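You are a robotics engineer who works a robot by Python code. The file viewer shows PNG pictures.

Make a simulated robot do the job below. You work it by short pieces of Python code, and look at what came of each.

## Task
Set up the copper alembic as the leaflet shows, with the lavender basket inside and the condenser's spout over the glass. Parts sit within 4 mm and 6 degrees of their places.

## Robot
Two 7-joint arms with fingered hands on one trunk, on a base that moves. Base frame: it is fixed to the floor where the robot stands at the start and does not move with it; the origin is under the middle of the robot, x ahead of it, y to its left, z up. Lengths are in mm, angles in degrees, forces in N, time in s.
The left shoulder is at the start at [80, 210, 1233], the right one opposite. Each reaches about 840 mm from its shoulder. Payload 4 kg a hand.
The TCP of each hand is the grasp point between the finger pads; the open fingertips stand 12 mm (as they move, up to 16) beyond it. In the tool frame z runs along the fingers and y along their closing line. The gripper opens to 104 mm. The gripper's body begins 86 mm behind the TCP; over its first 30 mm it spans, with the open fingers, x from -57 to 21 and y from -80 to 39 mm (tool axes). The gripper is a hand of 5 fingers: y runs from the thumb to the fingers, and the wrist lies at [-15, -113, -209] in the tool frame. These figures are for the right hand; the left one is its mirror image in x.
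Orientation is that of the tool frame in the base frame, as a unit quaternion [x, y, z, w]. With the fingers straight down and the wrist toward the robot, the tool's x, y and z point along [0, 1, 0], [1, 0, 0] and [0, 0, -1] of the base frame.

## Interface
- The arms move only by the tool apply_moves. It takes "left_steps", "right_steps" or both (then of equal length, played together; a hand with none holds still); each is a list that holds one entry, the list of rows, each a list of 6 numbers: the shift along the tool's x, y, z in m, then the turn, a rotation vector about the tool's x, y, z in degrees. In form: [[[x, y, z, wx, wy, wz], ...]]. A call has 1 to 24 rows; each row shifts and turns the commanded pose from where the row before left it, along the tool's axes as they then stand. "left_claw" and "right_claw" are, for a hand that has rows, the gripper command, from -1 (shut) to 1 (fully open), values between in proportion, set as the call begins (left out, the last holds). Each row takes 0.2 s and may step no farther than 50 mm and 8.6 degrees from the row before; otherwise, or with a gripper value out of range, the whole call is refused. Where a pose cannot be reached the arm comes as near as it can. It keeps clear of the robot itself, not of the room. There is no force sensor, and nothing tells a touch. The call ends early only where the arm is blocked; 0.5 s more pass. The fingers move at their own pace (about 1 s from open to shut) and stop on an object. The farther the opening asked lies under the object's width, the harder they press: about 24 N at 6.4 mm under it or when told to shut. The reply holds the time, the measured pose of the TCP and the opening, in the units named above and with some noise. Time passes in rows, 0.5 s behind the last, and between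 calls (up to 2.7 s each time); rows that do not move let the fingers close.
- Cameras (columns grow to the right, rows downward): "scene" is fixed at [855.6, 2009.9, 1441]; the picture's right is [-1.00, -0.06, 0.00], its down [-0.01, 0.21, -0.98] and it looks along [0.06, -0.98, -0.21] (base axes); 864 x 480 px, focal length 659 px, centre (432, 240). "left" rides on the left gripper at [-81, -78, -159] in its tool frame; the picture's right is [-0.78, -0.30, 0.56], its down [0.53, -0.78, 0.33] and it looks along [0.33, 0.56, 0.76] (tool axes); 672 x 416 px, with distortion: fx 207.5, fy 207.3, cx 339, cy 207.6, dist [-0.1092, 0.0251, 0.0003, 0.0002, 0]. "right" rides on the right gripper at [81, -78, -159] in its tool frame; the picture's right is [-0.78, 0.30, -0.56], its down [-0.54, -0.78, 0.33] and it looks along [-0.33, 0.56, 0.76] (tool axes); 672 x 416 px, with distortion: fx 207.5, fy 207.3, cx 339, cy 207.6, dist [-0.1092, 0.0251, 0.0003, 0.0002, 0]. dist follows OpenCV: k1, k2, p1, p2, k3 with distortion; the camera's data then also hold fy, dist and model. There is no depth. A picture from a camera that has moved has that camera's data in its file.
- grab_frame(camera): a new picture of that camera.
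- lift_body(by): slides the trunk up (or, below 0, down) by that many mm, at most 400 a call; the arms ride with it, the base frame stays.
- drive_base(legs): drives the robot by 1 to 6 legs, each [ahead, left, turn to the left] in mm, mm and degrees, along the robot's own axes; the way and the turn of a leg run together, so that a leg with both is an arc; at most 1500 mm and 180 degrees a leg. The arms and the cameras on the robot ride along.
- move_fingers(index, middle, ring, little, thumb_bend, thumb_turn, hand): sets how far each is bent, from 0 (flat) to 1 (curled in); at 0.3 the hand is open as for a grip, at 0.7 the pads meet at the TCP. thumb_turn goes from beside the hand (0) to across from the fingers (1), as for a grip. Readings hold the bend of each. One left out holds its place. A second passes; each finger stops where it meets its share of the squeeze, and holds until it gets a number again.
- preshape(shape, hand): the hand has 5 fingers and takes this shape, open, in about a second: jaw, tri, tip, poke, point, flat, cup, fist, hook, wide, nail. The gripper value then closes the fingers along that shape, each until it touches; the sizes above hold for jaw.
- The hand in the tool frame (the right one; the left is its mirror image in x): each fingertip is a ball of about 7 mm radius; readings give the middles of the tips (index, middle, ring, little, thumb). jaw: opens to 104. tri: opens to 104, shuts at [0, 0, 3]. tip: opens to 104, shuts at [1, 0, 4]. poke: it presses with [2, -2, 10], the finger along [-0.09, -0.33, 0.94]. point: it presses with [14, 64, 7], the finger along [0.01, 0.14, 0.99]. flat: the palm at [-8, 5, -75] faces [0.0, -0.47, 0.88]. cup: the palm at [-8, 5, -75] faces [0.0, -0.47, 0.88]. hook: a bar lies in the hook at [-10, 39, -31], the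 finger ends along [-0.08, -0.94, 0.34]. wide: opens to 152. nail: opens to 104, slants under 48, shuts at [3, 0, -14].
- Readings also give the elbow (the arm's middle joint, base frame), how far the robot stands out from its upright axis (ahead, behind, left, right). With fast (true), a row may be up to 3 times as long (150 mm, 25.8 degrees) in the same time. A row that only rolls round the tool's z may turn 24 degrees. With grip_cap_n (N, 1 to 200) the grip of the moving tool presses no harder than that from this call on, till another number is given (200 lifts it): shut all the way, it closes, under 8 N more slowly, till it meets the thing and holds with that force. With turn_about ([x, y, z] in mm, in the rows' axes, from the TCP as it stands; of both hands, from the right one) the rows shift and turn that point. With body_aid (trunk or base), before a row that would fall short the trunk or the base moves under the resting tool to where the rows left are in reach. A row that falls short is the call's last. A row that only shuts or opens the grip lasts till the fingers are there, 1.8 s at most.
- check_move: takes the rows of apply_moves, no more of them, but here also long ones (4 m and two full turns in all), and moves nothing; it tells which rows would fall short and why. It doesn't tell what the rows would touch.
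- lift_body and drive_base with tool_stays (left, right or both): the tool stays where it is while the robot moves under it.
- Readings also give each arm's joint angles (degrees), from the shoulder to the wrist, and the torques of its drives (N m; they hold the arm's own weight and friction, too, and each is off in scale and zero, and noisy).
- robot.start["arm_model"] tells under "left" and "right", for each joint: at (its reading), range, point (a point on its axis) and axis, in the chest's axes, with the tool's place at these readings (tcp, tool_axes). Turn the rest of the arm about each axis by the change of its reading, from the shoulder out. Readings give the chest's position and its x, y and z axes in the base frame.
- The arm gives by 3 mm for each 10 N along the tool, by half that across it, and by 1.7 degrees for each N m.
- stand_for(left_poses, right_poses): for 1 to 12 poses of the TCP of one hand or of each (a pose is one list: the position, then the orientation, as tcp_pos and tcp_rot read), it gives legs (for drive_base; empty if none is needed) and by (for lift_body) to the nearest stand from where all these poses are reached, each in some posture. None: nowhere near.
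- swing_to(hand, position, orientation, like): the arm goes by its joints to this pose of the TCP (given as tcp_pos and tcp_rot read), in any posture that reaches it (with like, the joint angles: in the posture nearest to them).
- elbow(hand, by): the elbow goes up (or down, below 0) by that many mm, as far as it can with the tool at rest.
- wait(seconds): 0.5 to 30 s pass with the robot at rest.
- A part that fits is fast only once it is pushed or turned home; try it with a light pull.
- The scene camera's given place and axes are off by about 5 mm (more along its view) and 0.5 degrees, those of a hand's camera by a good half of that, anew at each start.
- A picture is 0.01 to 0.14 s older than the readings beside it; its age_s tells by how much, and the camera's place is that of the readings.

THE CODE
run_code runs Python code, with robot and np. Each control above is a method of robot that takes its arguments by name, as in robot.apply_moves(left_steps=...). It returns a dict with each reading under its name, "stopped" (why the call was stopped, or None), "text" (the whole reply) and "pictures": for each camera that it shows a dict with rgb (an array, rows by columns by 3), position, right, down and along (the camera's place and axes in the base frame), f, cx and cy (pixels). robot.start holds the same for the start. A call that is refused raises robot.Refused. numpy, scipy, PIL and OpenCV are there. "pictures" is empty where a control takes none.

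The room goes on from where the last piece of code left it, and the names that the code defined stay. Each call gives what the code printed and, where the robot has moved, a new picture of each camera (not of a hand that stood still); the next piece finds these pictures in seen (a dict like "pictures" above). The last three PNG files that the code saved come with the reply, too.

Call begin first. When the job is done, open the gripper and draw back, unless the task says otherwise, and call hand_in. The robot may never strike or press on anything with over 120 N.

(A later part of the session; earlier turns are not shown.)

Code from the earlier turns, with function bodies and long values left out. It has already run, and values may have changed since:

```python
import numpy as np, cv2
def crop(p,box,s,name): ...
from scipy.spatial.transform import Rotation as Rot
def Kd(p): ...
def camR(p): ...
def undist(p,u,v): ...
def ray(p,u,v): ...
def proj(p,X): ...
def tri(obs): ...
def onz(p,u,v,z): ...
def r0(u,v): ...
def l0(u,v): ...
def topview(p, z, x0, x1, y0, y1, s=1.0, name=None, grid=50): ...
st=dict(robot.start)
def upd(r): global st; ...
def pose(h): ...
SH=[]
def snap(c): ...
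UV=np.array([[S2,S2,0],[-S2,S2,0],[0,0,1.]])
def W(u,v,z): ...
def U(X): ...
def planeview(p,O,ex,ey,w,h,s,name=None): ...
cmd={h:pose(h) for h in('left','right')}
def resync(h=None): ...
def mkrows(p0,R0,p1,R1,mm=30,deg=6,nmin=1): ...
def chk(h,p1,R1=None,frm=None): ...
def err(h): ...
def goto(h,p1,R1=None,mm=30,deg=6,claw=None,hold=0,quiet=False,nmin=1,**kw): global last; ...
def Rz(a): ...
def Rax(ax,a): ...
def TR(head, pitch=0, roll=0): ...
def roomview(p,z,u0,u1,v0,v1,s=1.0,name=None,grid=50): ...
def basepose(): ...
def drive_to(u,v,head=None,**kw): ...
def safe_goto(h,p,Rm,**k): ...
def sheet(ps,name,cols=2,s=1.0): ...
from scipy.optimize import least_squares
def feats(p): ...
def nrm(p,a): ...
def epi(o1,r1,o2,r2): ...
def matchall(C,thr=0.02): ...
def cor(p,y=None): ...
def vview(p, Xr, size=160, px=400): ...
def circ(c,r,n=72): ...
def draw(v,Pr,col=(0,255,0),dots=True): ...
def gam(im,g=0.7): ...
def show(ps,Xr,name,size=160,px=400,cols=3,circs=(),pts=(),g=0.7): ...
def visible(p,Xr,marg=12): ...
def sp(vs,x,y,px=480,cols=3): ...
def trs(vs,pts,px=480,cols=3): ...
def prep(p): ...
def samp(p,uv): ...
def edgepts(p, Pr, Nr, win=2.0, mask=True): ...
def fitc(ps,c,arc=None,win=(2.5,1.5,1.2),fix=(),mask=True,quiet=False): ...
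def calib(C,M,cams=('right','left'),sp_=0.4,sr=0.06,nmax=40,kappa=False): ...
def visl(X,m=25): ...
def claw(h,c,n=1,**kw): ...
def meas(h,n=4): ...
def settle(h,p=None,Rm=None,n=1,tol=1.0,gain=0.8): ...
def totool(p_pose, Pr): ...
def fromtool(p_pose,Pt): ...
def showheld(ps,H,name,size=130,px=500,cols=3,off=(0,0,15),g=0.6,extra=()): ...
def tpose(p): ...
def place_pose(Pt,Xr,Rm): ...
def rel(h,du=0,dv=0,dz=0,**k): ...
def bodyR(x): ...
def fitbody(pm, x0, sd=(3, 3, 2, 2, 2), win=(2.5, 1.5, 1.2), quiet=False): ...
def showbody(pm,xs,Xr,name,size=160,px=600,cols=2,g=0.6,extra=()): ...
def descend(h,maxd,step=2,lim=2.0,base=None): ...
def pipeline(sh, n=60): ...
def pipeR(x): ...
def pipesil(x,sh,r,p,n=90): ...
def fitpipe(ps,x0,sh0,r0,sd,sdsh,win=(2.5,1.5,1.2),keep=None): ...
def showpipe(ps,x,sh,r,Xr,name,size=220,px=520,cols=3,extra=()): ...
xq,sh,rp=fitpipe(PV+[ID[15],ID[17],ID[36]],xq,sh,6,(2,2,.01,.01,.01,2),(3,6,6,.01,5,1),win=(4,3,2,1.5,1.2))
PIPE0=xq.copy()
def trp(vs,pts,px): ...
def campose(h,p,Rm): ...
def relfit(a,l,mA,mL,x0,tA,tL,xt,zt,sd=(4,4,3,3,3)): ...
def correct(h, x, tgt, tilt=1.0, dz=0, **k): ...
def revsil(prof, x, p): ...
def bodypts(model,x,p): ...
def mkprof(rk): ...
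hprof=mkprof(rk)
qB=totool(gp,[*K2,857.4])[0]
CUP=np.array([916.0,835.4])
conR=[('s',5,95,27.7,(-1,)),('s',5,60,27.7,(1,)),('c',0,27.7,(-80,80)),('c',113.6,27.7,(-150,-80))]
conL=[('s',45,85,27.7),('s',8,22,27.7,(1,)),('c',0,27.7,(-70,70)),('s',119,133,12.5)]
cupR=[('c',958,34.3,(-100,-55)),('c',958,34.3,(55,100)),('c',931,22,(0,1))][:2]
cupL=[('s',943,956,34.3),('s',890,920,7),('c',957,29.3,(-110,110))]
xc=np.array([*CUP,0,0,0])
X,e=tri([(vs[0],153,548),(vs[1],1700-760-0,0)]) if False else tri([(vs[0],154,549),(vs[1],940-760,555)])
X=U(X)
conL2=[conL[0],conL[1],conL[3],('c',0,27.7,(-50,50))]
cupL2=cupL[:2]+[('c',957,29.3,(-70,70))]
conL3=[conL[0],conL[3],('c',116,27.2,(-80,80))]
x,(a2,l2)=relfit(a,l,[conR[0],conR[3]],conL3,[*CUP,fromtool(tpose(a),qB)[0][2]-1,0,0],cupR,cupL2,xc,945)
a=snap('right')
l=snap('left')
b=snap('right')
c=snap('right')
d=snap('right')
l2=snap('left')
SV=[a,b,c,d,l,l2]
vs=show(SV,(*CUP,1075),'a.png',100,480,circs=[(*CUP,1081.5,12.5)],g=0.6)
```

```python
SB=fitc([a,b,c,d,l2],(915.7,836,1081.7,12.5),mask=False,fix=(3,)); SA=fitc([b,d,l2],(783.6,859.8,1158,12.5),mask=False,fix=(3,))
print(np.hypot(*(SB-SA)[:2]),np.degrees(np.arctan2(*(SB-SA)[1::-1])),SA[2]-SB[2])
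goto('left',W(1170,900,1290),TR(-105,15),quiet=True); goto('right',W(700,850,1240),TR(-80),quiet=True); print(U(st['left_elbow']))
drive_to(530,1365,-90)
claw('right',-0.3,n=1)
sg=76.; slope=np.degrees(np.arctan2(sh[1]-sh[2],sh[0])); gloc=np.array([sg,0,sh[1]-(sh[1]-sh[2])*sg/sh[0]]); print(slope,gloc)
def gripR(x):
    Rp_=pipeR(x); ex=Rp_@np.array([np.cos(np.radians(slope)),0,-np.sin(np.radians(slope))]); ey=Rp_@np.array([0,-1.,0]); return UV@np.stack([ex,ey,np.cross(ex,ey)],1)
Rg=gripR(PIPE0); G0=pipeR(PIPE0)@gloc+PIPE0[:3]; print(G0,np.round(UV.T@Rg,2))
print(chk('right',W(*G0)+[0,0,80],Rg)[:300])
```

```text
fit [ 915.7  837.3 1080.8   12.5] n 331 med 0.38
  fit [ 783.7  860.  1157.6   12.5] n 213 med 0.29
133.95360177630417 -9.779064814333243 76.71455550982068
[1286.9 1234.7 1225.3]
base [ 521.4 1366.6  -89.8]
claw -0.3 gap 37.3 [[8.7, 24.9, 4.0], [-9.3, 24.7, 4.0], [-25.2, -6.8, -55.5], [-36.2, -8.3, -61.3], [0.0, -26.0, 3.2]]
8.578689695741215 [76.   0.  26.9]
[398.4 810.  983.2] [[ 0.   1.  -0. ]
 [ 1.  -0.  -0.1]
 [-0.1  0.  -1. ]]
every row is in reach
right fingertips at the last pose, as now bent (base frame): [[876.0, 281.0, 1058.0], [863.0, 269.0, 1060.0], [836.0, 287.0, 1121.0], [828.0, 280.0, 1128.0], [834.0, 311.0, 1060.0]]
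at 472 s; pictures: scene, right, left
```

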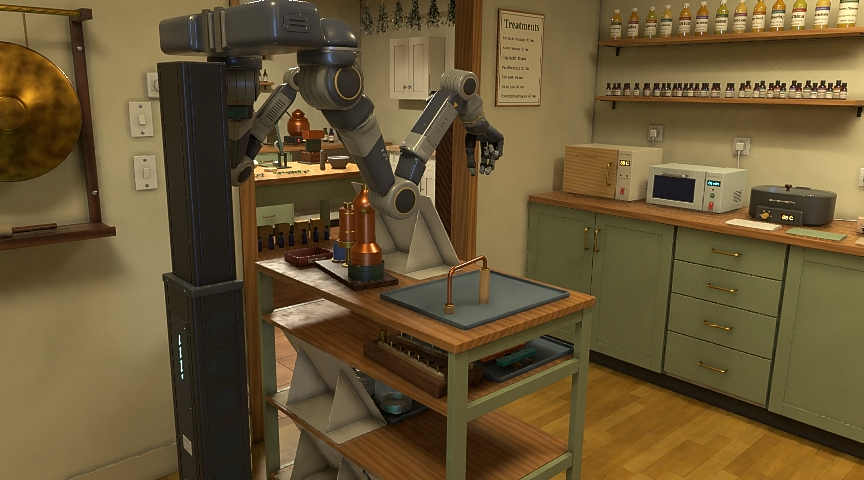

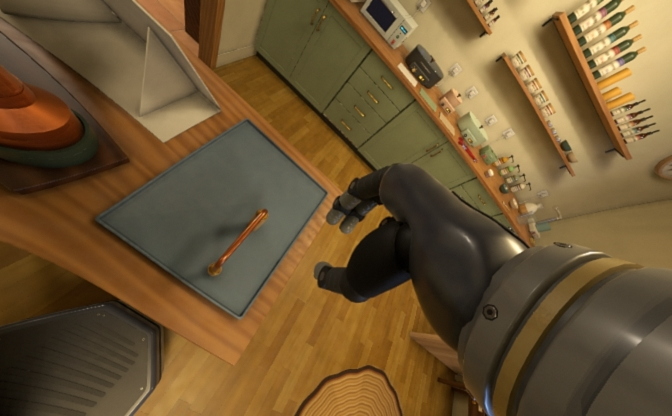

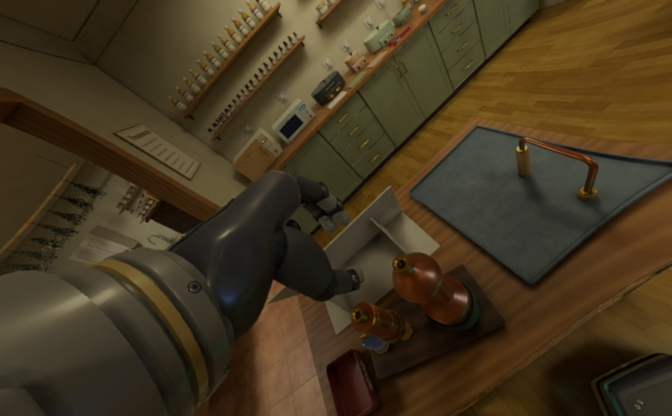

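```python
goto('right',W(380,810,1130),TR(-60),deg=5,hold=1); p0=snap('right')
goto('right',W(*G0)+[0,0,90],Rg,deg=5,hold=2); settle('right'); a=snap('right'); print(U(st['right_elbow']),st['right_joint angles'])
goto('right',W(*G0)-Rg[:,2]*35,Rg,mm=12,hold=2); b=snap('right'); l=snap('left')
xq2,sh2,rp2=fitpipe([p0,a,b,l],PIPE0,sh,5.1,(2,2,1,.5,.5,1),(1,1,1,.01,1,.2))
showpipe([p0,a,b,l],xq2,sh2,rp2,(398,800,950),'a.png',size=220,px=640,cols=2);
```

```text
right at [ 375.9  810.9 1128.7] err [-4.1  0.9 -1.3] [ 0.3 -0.   0.1] gap 36.4
right at [ 395.2  809.1 1073.7] err [-3.2 -0.8  0.5] [ 0.1 -0.1  0.1] gap 36.4
right settled err [-0.6  0.4 -0.7] [ 0.1 -0.1  0.1]
[ 301.  1120.7 1200.6] [2.9, 37.9, 0.8, 64.1, 37.3, -94.8, -90.8]
right at [ 398.4  816.3 1017.2] err [-0.1  1.1 -0.6] [ 0.1 -0.2  0.1] gap 36.4
  pipe [398.9 732.2 956.3  -0.   -0.6  90.1 135.7  37.5  18.7 -77.9  26.3   5.3] sd [0.3 0.4 0.6 0.3 0.4 0.1] n 387
at 479 s; pictures: scene, right, a.png
```

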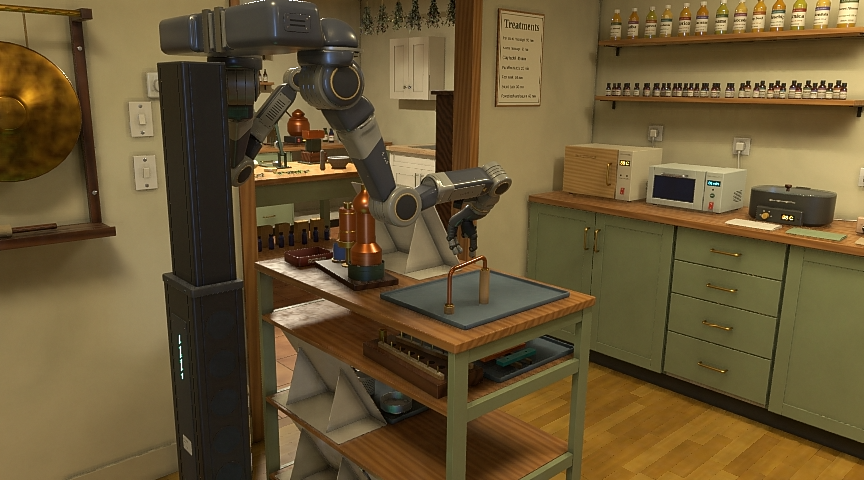

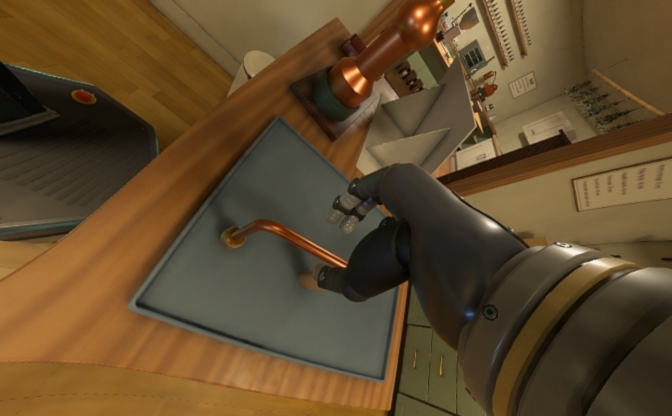

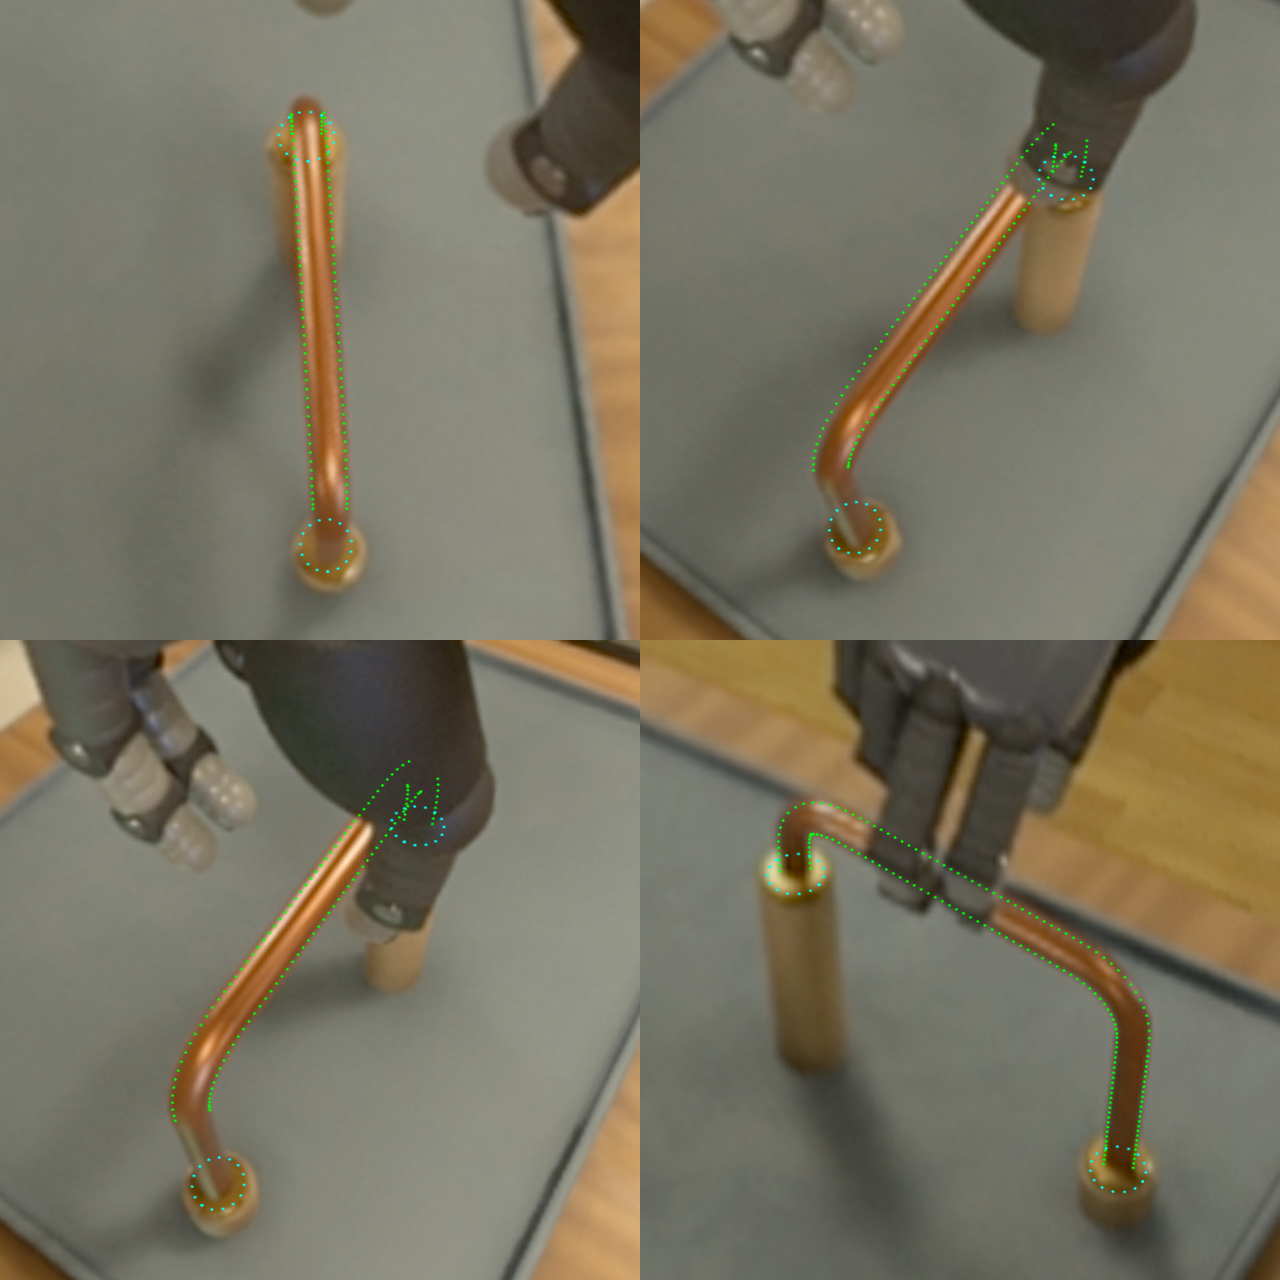

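```python
G0=np.array([398.2,809.5,983.2]); gt=np.array([0,-1.2,3.4])
goto('right',place_pose(gt,G0,Rg),Rg,mm=8,hold=2); settle('right'); pre=snap('right'); print(totool(tpose(pre),G0),totool(pose('right'),G0))
claw('right',-1,grip_cap_n=12); r=claw('right',-1,n=3); post=snap('right'); l=snap('left')
print(*err('right'))
PIPE1=PIPE0.copy(); PIPE1[:2]=(398.2,733.5); sh=np.array([135.5,38,18.2,-77.5,27])
showpipe([pre,post,l],PIPE1,sh,5.1,(398,825,960),'a.png',size=170,px=540,cols=3);
```

```text
right at [399.4 811.2 986.3] err [-0.   1.2 -0.3] [ 0.1 -0.2  0.1] gap 36.4
right settled err [ 0.   0.6 -1.6] [-0.2  0.  -0.4]
[[ 0.3 -0.9  2.8]] [[-0.8 -1.2  1.9]]
claw -1 gap 6.9 [[9.1, 8.7, 4.0], [-8.1, 10.2, 3.5], [-25.9, -7.5, -60.2], [-35.9, -7.1, -65.3], [-0.1, -11.8, 2.7]]
claw -1 gap 6.9 [[9.1, 8.7, 4.0], [-8.1, 10.2, 3.5], [-25.0, -5.4, -64.8], [-37.3, -6.4, -70.0], [-0.1, -11.8, 2.7]]
[ 0.   0.4 -1.5] [-0.2  0.  -0.4]
at 485 s; pictures: scene, right, a.png
```

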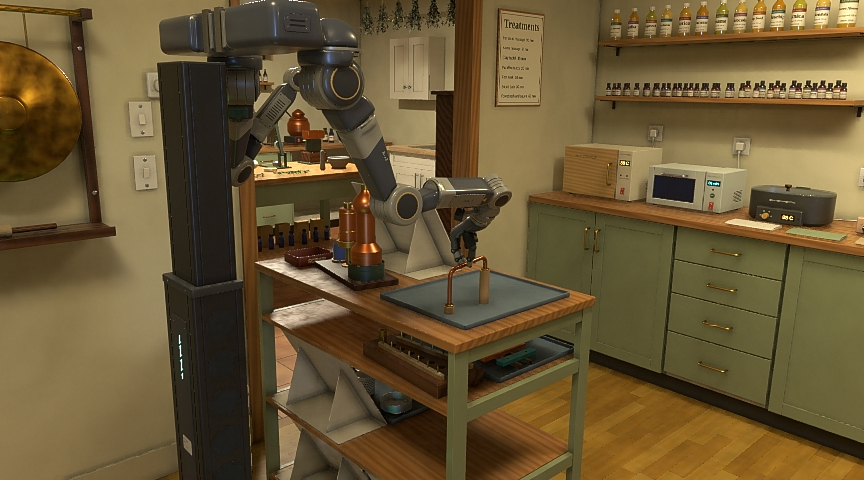

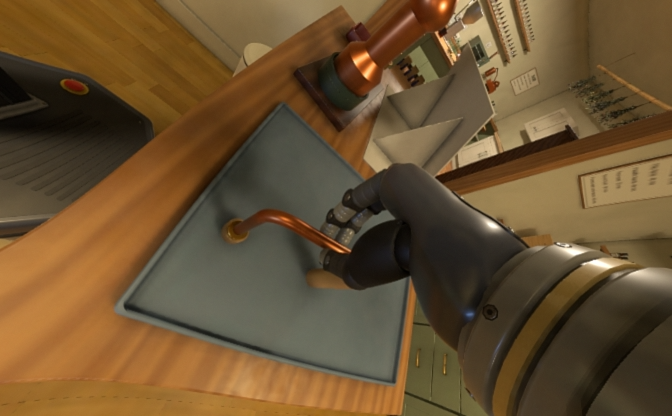

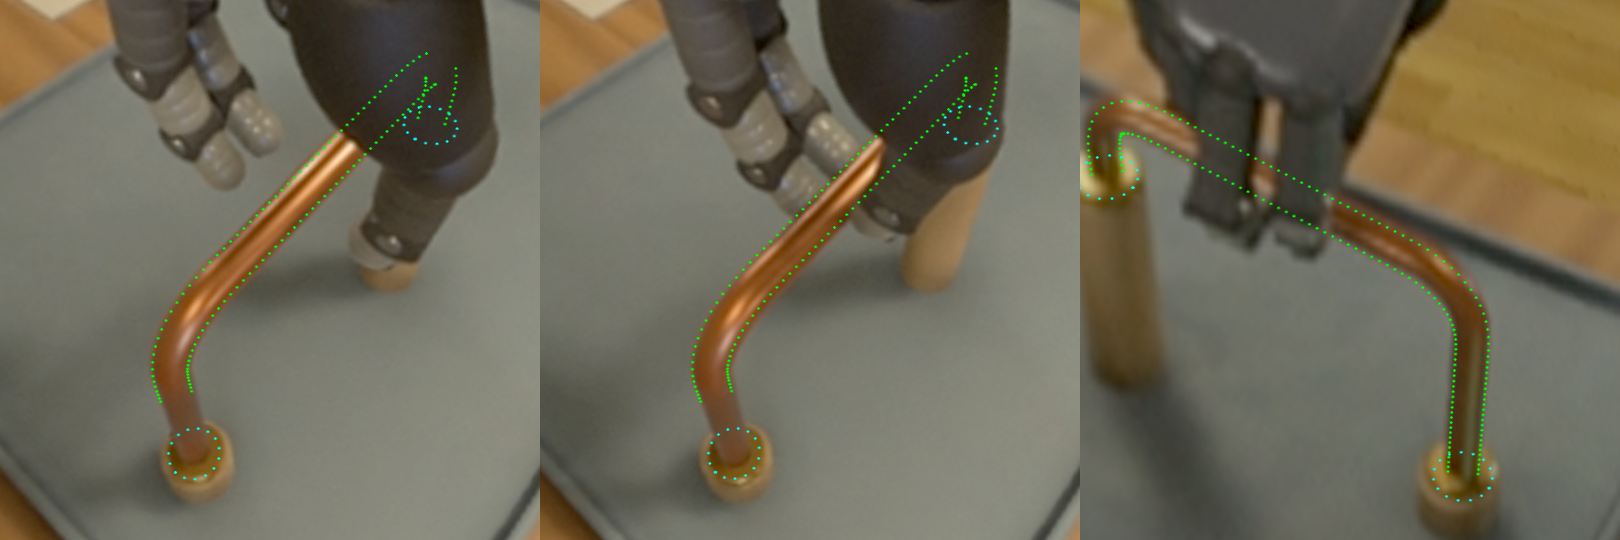

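```python
gpP=tpose(post)
for i in range(9):
    goto('right',cmd['right'][0]+[0,0,3],hold=1,quiet=True); e,ea=err('right'); tq=st['right_joint torques']; print(i,e,ea,tq[1],tq[3],tq[5],st['right_finger_gap'])
    if e[2]<-4: break
else:
    rel('right',0,0,25,mm=8,hold=2)
a=snap('right'); l=snap('left')
def heldpipe(tp,gp0,x):
    # pipe pose now, from its pose x when the tool was at gp0
    Rr=UV.T@tp[1]@gp0[1].T@UV@pipeR(x); o=fromtool(tp,totool(gp0,x[:3]))[0]
    yaw=np.degrees(np.arctan2(Rr[1,0],Rr[0,0])); rv=np.degrees(Rot.from_matrix(Rr@Rz(yaw).T).as_rotvec())
    return np.r_[o,rv[:2],yaw+rv[2]]
x0=heldpipe(tpose(a),gpP,PIPE1); print(x0)
showpipe([a,l],x0,sh,5.1,(398,810,990),'a.png',size=220,px=720,cols=2);
```

```text
0 [-0.9  0.8 -1.3] [-0.1  0.1 -0.4] 12.65 6.84 0.11 6.9
1 [-1.4 -0.6  0.2] [-0.2  0.  -0.4] 12.37 6.53 0.07 6.6
2 [-1.2  0.8 -1.2] [-0.2  0.  -0.4] 12.41 6.36 0.09 6.6
3 [-0.7 -0.4 -2. ] [-0.2  0.  -0.4] 12.98 6.12 0.03 6.6
4 [-0.  -0.4 -1.3] [-0.2  0.  -0.4] 13.11 6.13 0.16 6.9
5 [-0.7  0.1 -0.4] [-0.2  0.  -0.4] 13.24 6.02 0.14 7.6
6 [ 0.1 -1.2 -0.8] [-0.2  0.  -0.4] 13.34 6.0 0.12 7.6
7 [-1.2 -0.5  1. ] [-0.2  0.  -0.4] 12.45 6.64 0.13 7.3
8 [0.3 0.8 0.9] [-0.2  0.  -0.4] 13.45 6.37 0.09 7.3
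right at [ 398.7  809.4 1036.4] err [-0.7 -0.6 -2.2] [-0.2  0.  -0.4] gap 7.3
[ 398.1  734.2 1008.3    0.    -0.1   89.7]
at 492 s; pictures: scene, right, a.png
```

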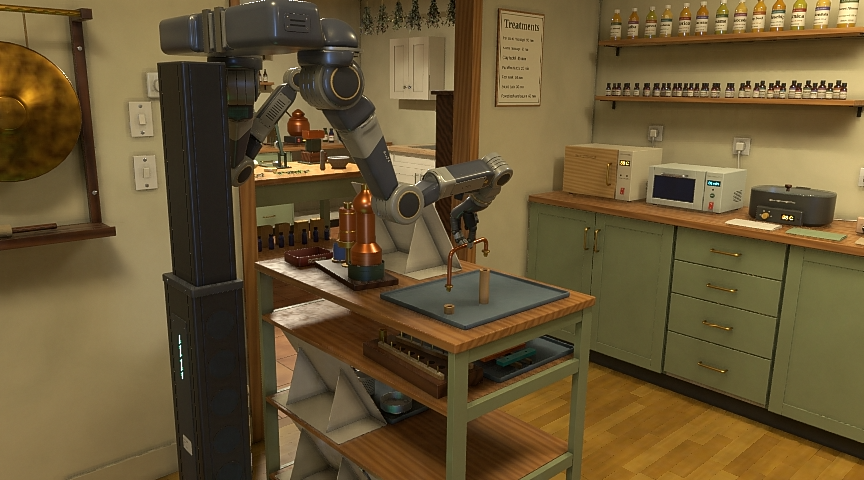

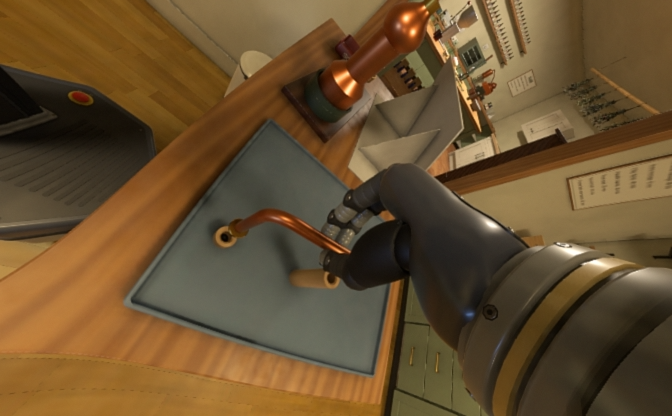

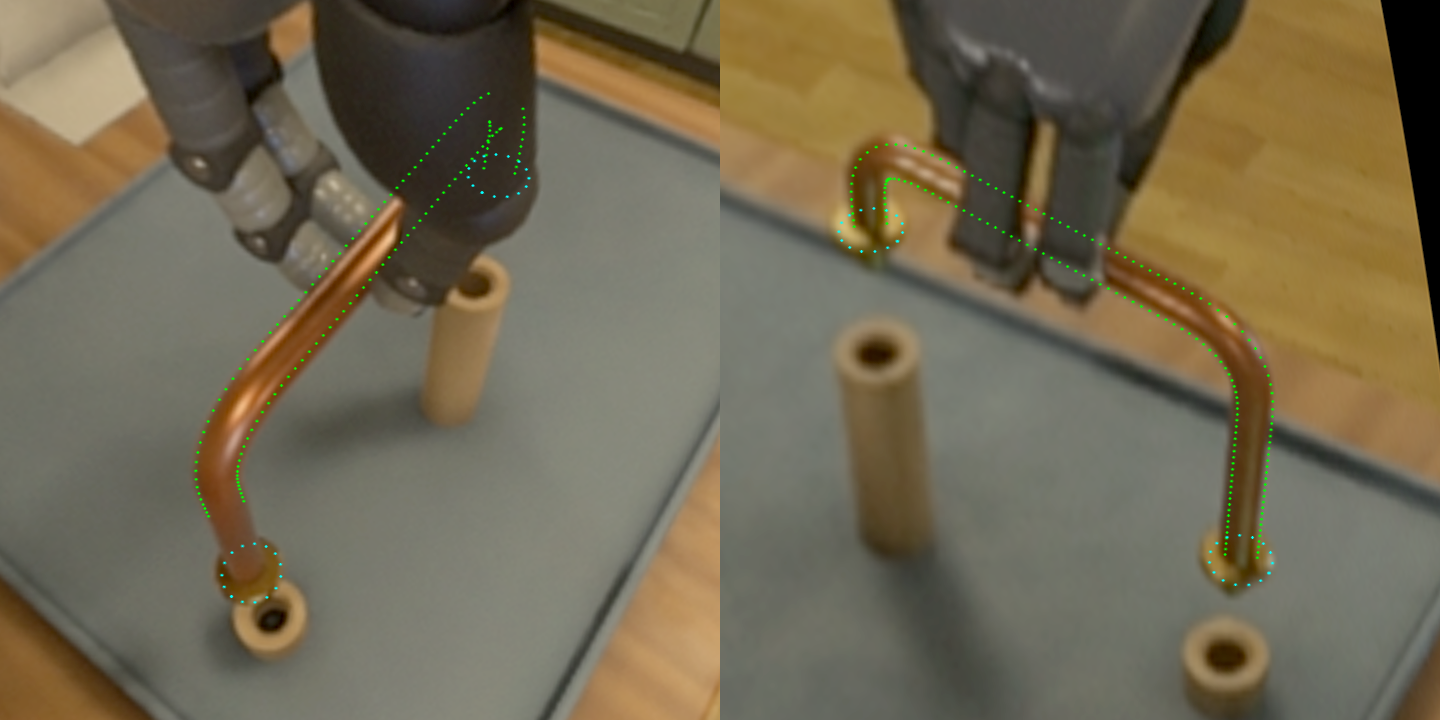

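```python
yawT=np.degrees(np.arctan2(*(SB-SA)[1::-1]))-0.3
XT=np.array([*SA[:3],0,0,yawT]); Rt=gripR(XT)
goto('right',W(420,820,1140),Rg,mm=20,quiet=True)
goto('right',W(480,860,1200),gripR(np.r_[0,0,0,0,0,40]),mm=20,deg=4,quiet=True)
print(chk('right',W(540,955,1262),Rt)[:200])
goto('right',W(540,955,1262),Rt,mm=20,deg=4,hold=1); print(U(st['right_elbow']),U(st['left_elbow']),U(st['left_tcp_pos']),st['stands out'])
a=snap('right'); l=snap('left'); x0=heldpipe(tpose(a),gpP,PIPE1); print(x0)
showpipe([a,l],x0,sh,5.1,(540,955,1215),'a.png',size=220,px=720,cols=2);
```

```text
every row is in reach
right fingertips at the last pose, as now bent (base frame): [[1055.0, 283.0, 1257.0], [1044.0, 297.0, 1260.0], [1052.0, 308.0, 1331.0], [1048.0, 318.0, 1338.0], [1067.0, 303.0, 
right at [ 539.7  954.7 1262.1] err [-0.3 -0.3  0.1] [-0.1  0.2 -0.2] gap 6.4
[ 486.4 1205.1 1216.4] [ 918.7 1218.7 1224.1] [ 799.7  885.6 1288. ] [538.0, 270.0, 469.0, 299.0]
[ 465.8  969.9 1231.8   -0.2    0.1  -10.1]
at 499 s; pictures: scene, right, a.png
```

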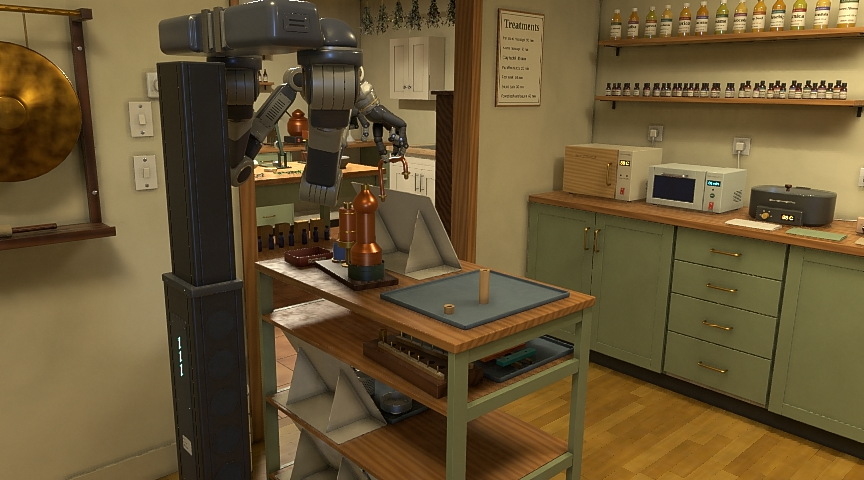

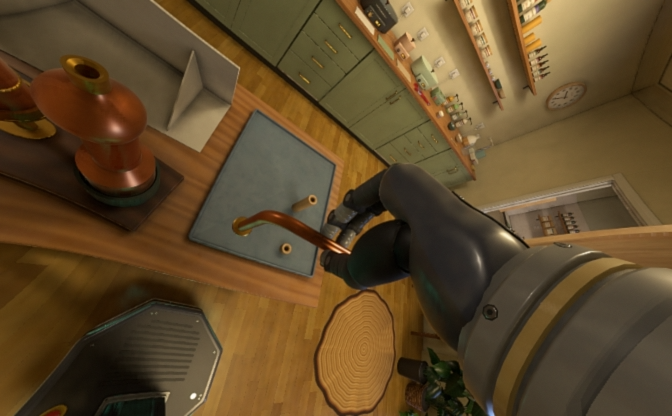

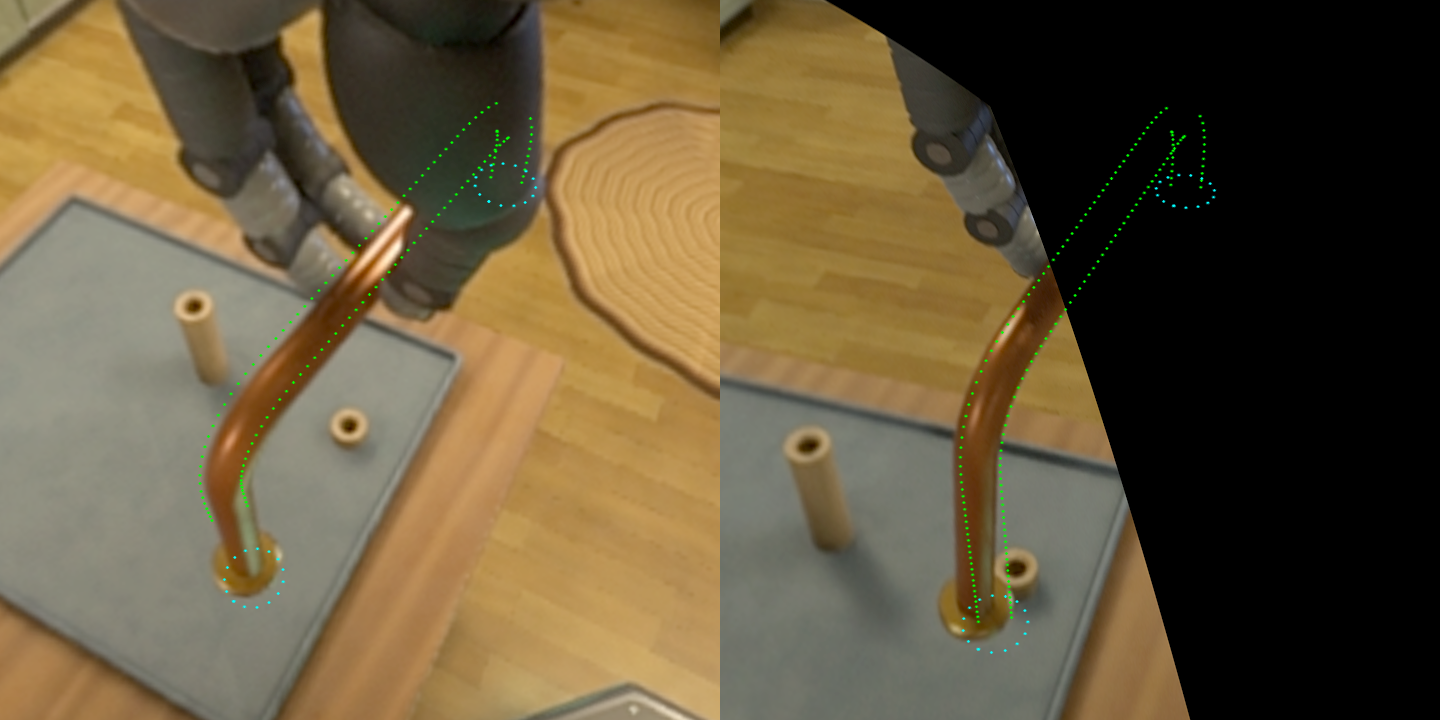

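```python
drive_to(850,1372,-90)
print(U(st['right_tcp_pos']),U(st['left_tcp_pos']),U(st['right_elbow']),U(st['left_elbow']))
GT=pipeR(XT)@gloc+XT[:3]
goto('right',place_pose(gt,GT+[0,0,75],Rt),Rt,mm=15,hold=2); settle('right')
ob4=(W(1040,880,1120),TR(-115,38)); q=campose('left',*ob4); print(U(q['position']),proj(q,W(*SA[:3])),proj(q,W(*SB[:3])),proj(q,W(783,860,1230)),chk('left',*ob4)[:100])
goto('left',W(1100,890,1200),TR(-110,28),quiet=True); goto('left',*ob4,hold=1); print(U(st['left_elbow']))
goto('right',place_pose(gt,GT+[0,0,40],Rt),Rt,mm=10,hold=3)
a=snap('right'); l=snap('left'); x0=heldpipe(tpose(a),gpP,PIPE1); print(x0)
showpipe([a,l],x0,sh,5.1,(850,848,1160),'a.png',size=240,px=780,cols=2,extra=[SA,SB]);
```

```text
base [ 854.3 1371.1  -90.3]
[ 871.7  959.5 1261.3] [1132.6  891.4 1289. ] [ 819.  1213.5 1220.6] [1249.7 1224.4 1227.5]
right at [ 857.6  846.4 1264.1] err [-1.2  1.   1.3] [-0.   0.2 -0.4] gap 7.6
right settled err [-0.3 -0.4 -1.7] [-0.4 -0.2  0.2]
[1034.3 1058.8 1197.2] [[481.1  68.2]] [[427.8 188.6]] [[450.6   9.2]] every row is in reach
left fingertips at the last pose, as now bent (base frame): [[1331.0, -114.0, 
left at [1039.6  878.7 1119.3] err [-0.4 -1.3 -0.7] [-0.2  0.   0. ] gap 41.7
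[ 979.7 1316.7 1160.9]
right at [ 858.4  845.5 1227.7] err [-0.4  0.1 -0.1] [-0.3 -0.3  0.2] gap 7.6
[ 783.2  859.5 1198.2   -0.6   -0.2   -9.5]
at 510 s; pictures: scene, right, left, a.png
```

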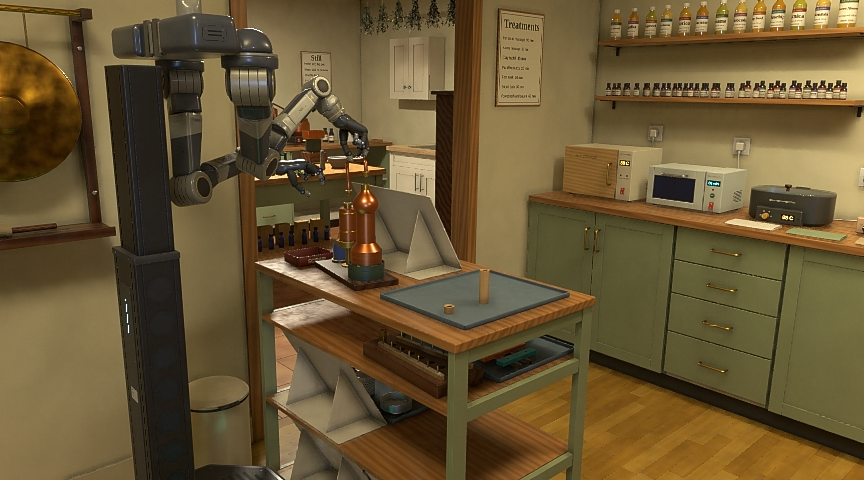

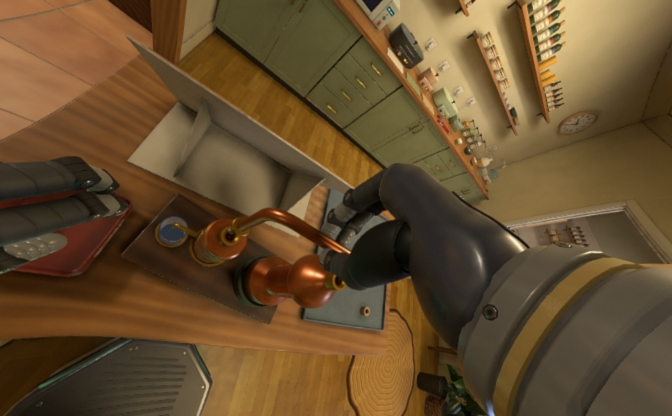

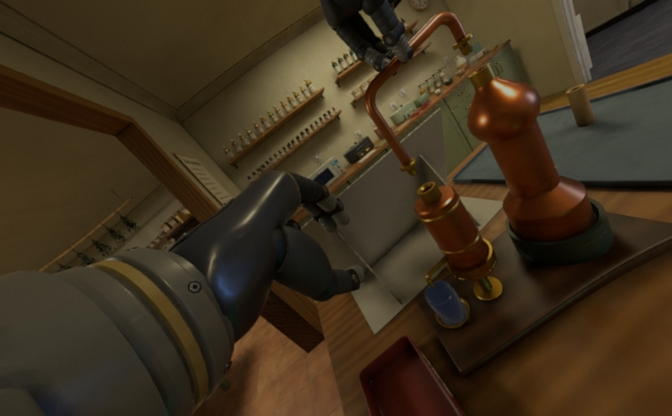

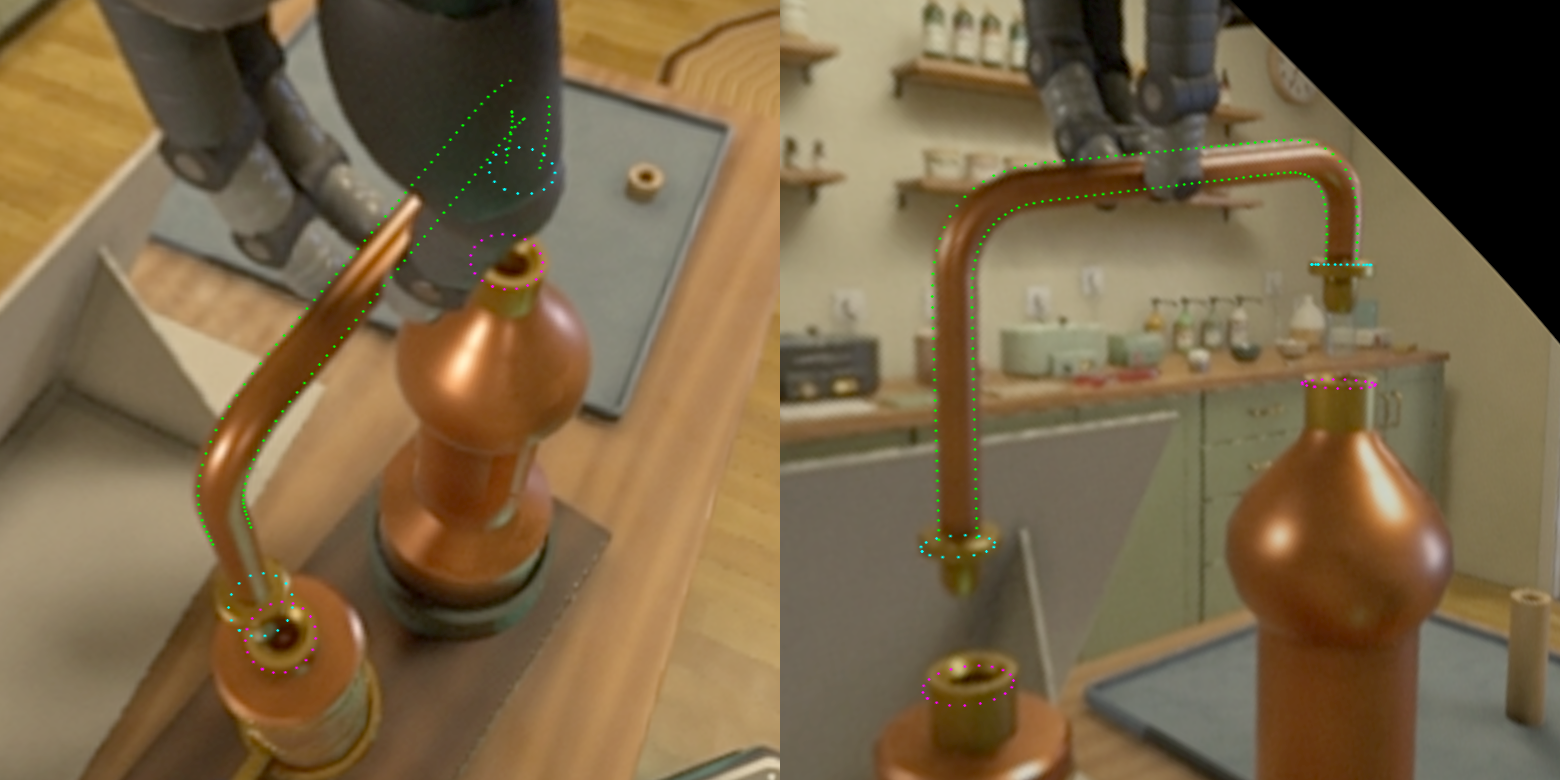

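```python
zA=np.array([*SA[:2],0,0,0]); zB=np.array([*SB[:2],0,0,0])
hprofW=(hprof[0]+SA[2]-96.5,hprof[1])
sAL=[('s',SA[2]-15,SA[2]-1,12.3),('c',SA[2],12.3,(-180,180)),('r',(hprofW[0][20:],hprofW[1][20:]))]
sBL=[('s',SB[2]-16,SB[2]-2,12.4),('c',SB[2],12.4,(90,270)),('c',SB[2]-21,27.5,(70,110)),('c',SB[2]-21,27.5,(-110,-70)),('s',SB[2]-85,SB[2]-40,27.7)]
sAR=[('c',SA[2],12.3,(-20,150)),('r',(hprofW[0],hprofW[1]))]
sBR=[('c',SB[2],12.4,(-60,130)),('c',SB[2]-22,27.6,(-110,140))]
def register(p,items,sd=(1.5,1.5,1.5),sr=0.15,win=(4,3,2,1.5,1.2)):
    p=cor(p); R0=camR(p); z=np.zeros(6)
    def cam(z):
        q=dict(p); q['position']=p['position']+UV@z[:3]; q['right'],q['down'],q['along']=(R0@Rot.from_rotvec(np.radians(z[3:])).as_matrix()).T; return q
    prep(p)
    for w in win:
        q=cam(z); A=[];B=[]
        for m,x in items: a_,b_=bodypts(m,x,q); A.append(a_+x[:3]);B.append(b_+x[:3])
        A=np.vstack(A);B=np.vstack(B); e,n,ok=edgepts(q,A,B,w,False); A,e,n=A[ok],e[ok],n[ok]
        def res(z):
            r=np.sum((proj(cam(z),A@UV.T)-e)*n,1)/0.3
            return np.concatenate([np.sign(r)*np.sqrt(np.log1p(r*r))*0.5,z[:3]/sd,z[3:]/sr])
        z=least_squares(res,z).x
    print('  reg',np.round(z,2).tolist()); return cam(z)
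def endsM(): return [('c',0,10,(-180,180)),('s',-13,-5,5),('c',-3,10,(-80,80))]
def fitpipe2(a2,l2,x0,sd=(4,4,3,4,3,2),win=(4,3,2,1.5,1.2),spig=True):
    x=np.array(x0,float); x0=x.copy()
    def pts(x,p,side,xv):
        Pp,t,g=pipesil(x,sh,5.1,p); n=len(Pp)//2; s=np.r_[np.arange(n),np.arange(n)]/n
        keep=g&((s>0.47) if side=='R' else ((s<0.30)|(s>0.52)))
        A=[Pp];B=[Pp+0.3*t];K=[keep]
        for k,c in enumerate(([0,0,0],[sh[0],0,sh[3]])):
            if side=='R' and k==0: continue
            m=[('c',-0.5,10,(-180,180))] if side=='R' else [('c',-3,10,(-80,80))]+([('s',-12,-7,5)] if spig else [])
            a_,b_=bodypts(m,np.r_[pipeR(xv)@c+xv[:3],0,0],p); Rr=Rot.from_rotvec(np.radians([x[3],x[4],0])).as_matrix(); o=pipeR(x)@c+x[:3]
            A.append(a_@Rr.T+o);B.append(b_@Rr.T+o);K.append(np.ones(len(a_),bool))
        return np.vstack(A),np.vstack(B),np.concatenate(K)
    views=[(a2,'R')]+[(l,'L') for l in (l2 if isinstance(l2,list) else [l2])]
    for w in win:
        D=[]; xv=x.copy()
        for p,side in views:
            A,B,K=pts(x,p,side,xv); e,n,ok=edgepts(p,A,B,w,False); D.append((p,side,ok&K,e,n))
        def res(x):
            r=np.concatenate([np.sum((proj(p,pts(x,p,side,xv)[0]@UV.T)-e)*n,1)[ok] for p,side,ok,e,n in D])/0.3
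            return np.concatenate([np.sign(r)*np.sqrt(np.log1p(r*r))*0.5,(x-x0)/np.array(sd)])
        s=least_squares(res,x); x=s.x
    tA=pipeR(x)@[0,0,-16]+x[:3]; tB=pipeR(x)@[sh[0],0,sh[3]-16]+x[:3]
    print('  pipe',np.round(x,1),'sd',np.sqrt(np.diag(np.linalg.inv(s.jac.T@s.jac)))); print('  tipA-socket',tA-SA[:3],'tipB-socket',tB-SB[:3])
    vs=[]
    for p,side in views:
        for c in ((SB,SA) if side=='L' else (SB,)):
            v=vview(p,c[:3]+[0,0,12],85,480); v['rgb']=gam(v['rgb'],0.6); A,B,K=pts(x,p,side,x); draw(v,A[K]); draw(v,circ(c[:3],12.4,24),(255,0,255)); draw(v,[tA,tB],(0,255,255)); vs.append(v)
    sheet(vs,'a.png',3); return x,tA,tB
def lookpipe(x0,**k):
    a=snap('right'); l=snap('left')
    a2=register(a,[(sAR,zA),(sBR,zB)]); l2=register(l,[(sAL,zA),(sBL,zB)])
    return fitpipe2(a2,l2,x0,**k),(a2,l2)
(x,tA,tB),(a2,l2)=lookpipe(x0+[0,0,0,-2,0,0])
```

```text
reg [0.71, -0.93, -0.28, 0.11, -0.06, -0.04]
  reg [3.43, 3.28, 1.5, 0.03, 0.03, -0.0]
  pipe [ 783.3  859.8 1199.4   -3.1    0.6  -10.2] sd [0.2 0.3 0.2 0.3 0.2 0.2]
  tipA-socket [-0.5 -1.1 25.9] tipB-socket [ 0.  -6.5 25.2]
at 510 s; pictures: a.png
```

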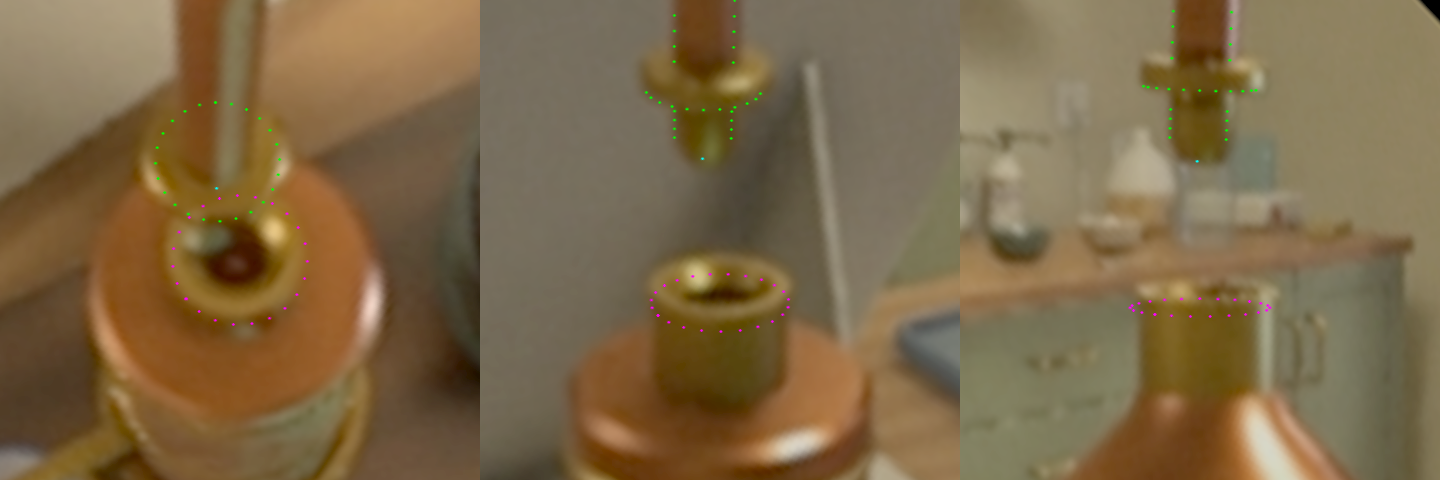

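```python
SB[2]=1081.4; SA[2]=1158.2
hprofW=(hprof[0]+SA[2]-96.5,hprof[1])
sAL=[('s',SA[2]-15,SA[2]-2,12.3),('r',(hprofW[0][5:],hprofW[1][5:])),('c',SA[2]-17.5,12.3,(-70,70))]
sBL=[('s',SB[2]-16,SB[2]-3,12.4),('c',SB[2],12.4,(100,260)),('s',SB[2]-85,SB[2]-40,27.7)]
sAR=[('c',SA[2],12.3,(-20,150)),('r',(hprofW[0],hprofW[1]))]
sBR=[('c',SB[2],12.4,(-60,130)),('c',SB[2]-22,27.6,(-110,140))]
def shifted(p,d):
    q=dict(cor(p)); q['position']=q['position']+W(*d); return q
a=a2['src'] if 'src' in a2 else SH[-2]; l=SH[-1]; a=SH[-2]
dl=np.array([0.8,0.3,-2.0])
l2=register(shifted(l,dl),[(sAL,zA),(sBL,zB)],sd=(1,1,1),win=(1.5,1.2,1.0)); a2=register(a,[(sAR,zA),(sBR,zB)],sd=(1,1,1),win=(2,1.5,1.2))
import inspect
_bp2=bodypts
def fitpipe2(a2,l2,x0,sd=(4,4,3,4,3,2),win=(3,2,1.5,1.2),spig=True,size=85):
    x=np.array(x0,float); x0=x.copy()
    def pts(x,p,side,xv):
        Pp,t,g=pipesil(x,sh,5.1,p); g=pipesil(xv,sh,5.1,p)[2]; n=len(Pp)//2; s=np.r_[np.arange(n),np.arange(n)]/n
        keep=g&((s>0.47) if side=='R' else ((s<0.30)|(s>0.52)))&(s>0.02)&(s<0.97)
        A=[Pp];B=[Pp+0.3*t];K=[keep]
        for k,c in enumerate(([0,0,0],[sh[0],0,sh[3]])):
            if side=='R' and k==0: continue
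            m=[('c',0,11,(-130,130))] if side=='R' else [('c',-3,10.5,(-80,80))]+([('s',-12,-7,5)] if spig else [])
            a_,b_=bodypts(m,np.r_[pipeR(xv)@c+xv[:3],0,0],p); Rr=Rot.from_rotvec(np.radians([x[3],x[4],0])).as_matrix(); o=pipeR(x)@c+x[:3]
            A.append(a_@Rr.T+o);B.append(b_@Rr.T+o);K.append(np.ones(len(a_),bool))
        return np.vstack(A),np.vstack(B),np.concatenate(K)
    views=[(a2,'R')]+[(l,'L') for l in (l2 if isinstance(l2,list) else [l2])]
    for w in win:
        D=[]; xv=x.copy()
        for p,side in views:
            A,B,K=pts(x,p,side,xv); e,n,ok=edgepts(p,A,B,w,False); D.append((p,side,ok&K,e,n))
        def res(x):
            r=np.concatenate([np.sum((proj(p,pts(x,p,side,xv)[0]@UV.T)-e)*n,1)[ok] for p,side,ok,e,n in D])/0.3
            return np.concatenate([np.sign(r)*np.sqrt(np.log1p(r*r))*0.5,(x-x0)/np.array(sd)])
        s=least_squares(res,x); x=s.x
    tA=pipeR(x)@[0,0,-16]+x[:3]; tB=pipeR(x)@[sh[0],0,sh[3]-16]+x[:3]
    print('  pipe',np.round(x,1),'sd',np.sqrt(np.diag(np.linalg.inv(s.jac.T@s.jac)))); print('  tipA-socket',tA-SA[:3],'tipB-socket',tB-SB[:3])
    vs=[]
    for p,side in views:
        for c in ((SB,SA) if side=='L' else (SB,)):
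            v=vview(p,c[:3]+[0,0,12],size,480); v['rgb']=gam(v['rgb'],0.6); A,B,K=pts(x,p,side,x); draw(v,A[K]); draw(v,circ(c[:3],12.4,24),(255,0,255)); draw(v,[tA,tB],(0,255,255)); vs.append(v)
    sheet(vs,'a.png',3); return x,tA,tB
x,tA,tB=fitpipe2(a2,l2,x+[0,0,-2,0,0,0])
```

```text
reg [1.01, 0.75, 0.3, -0.05, -0.01, -0.04]
  reg [0.52, -0.73, 0.16, 0.15, -0.06, -0.01]
  pipe [ 782.2  857.4 1196.9   -4.5    1.1   -9.9] sd [0.2 0.3 0.2 0.3 0.2 0.2]
  tipA-socket [-1.8 -3.8 22.7] tipB-socket [ -1.9 -10.4  21.5]
at 510 s; pictures: a.png
```

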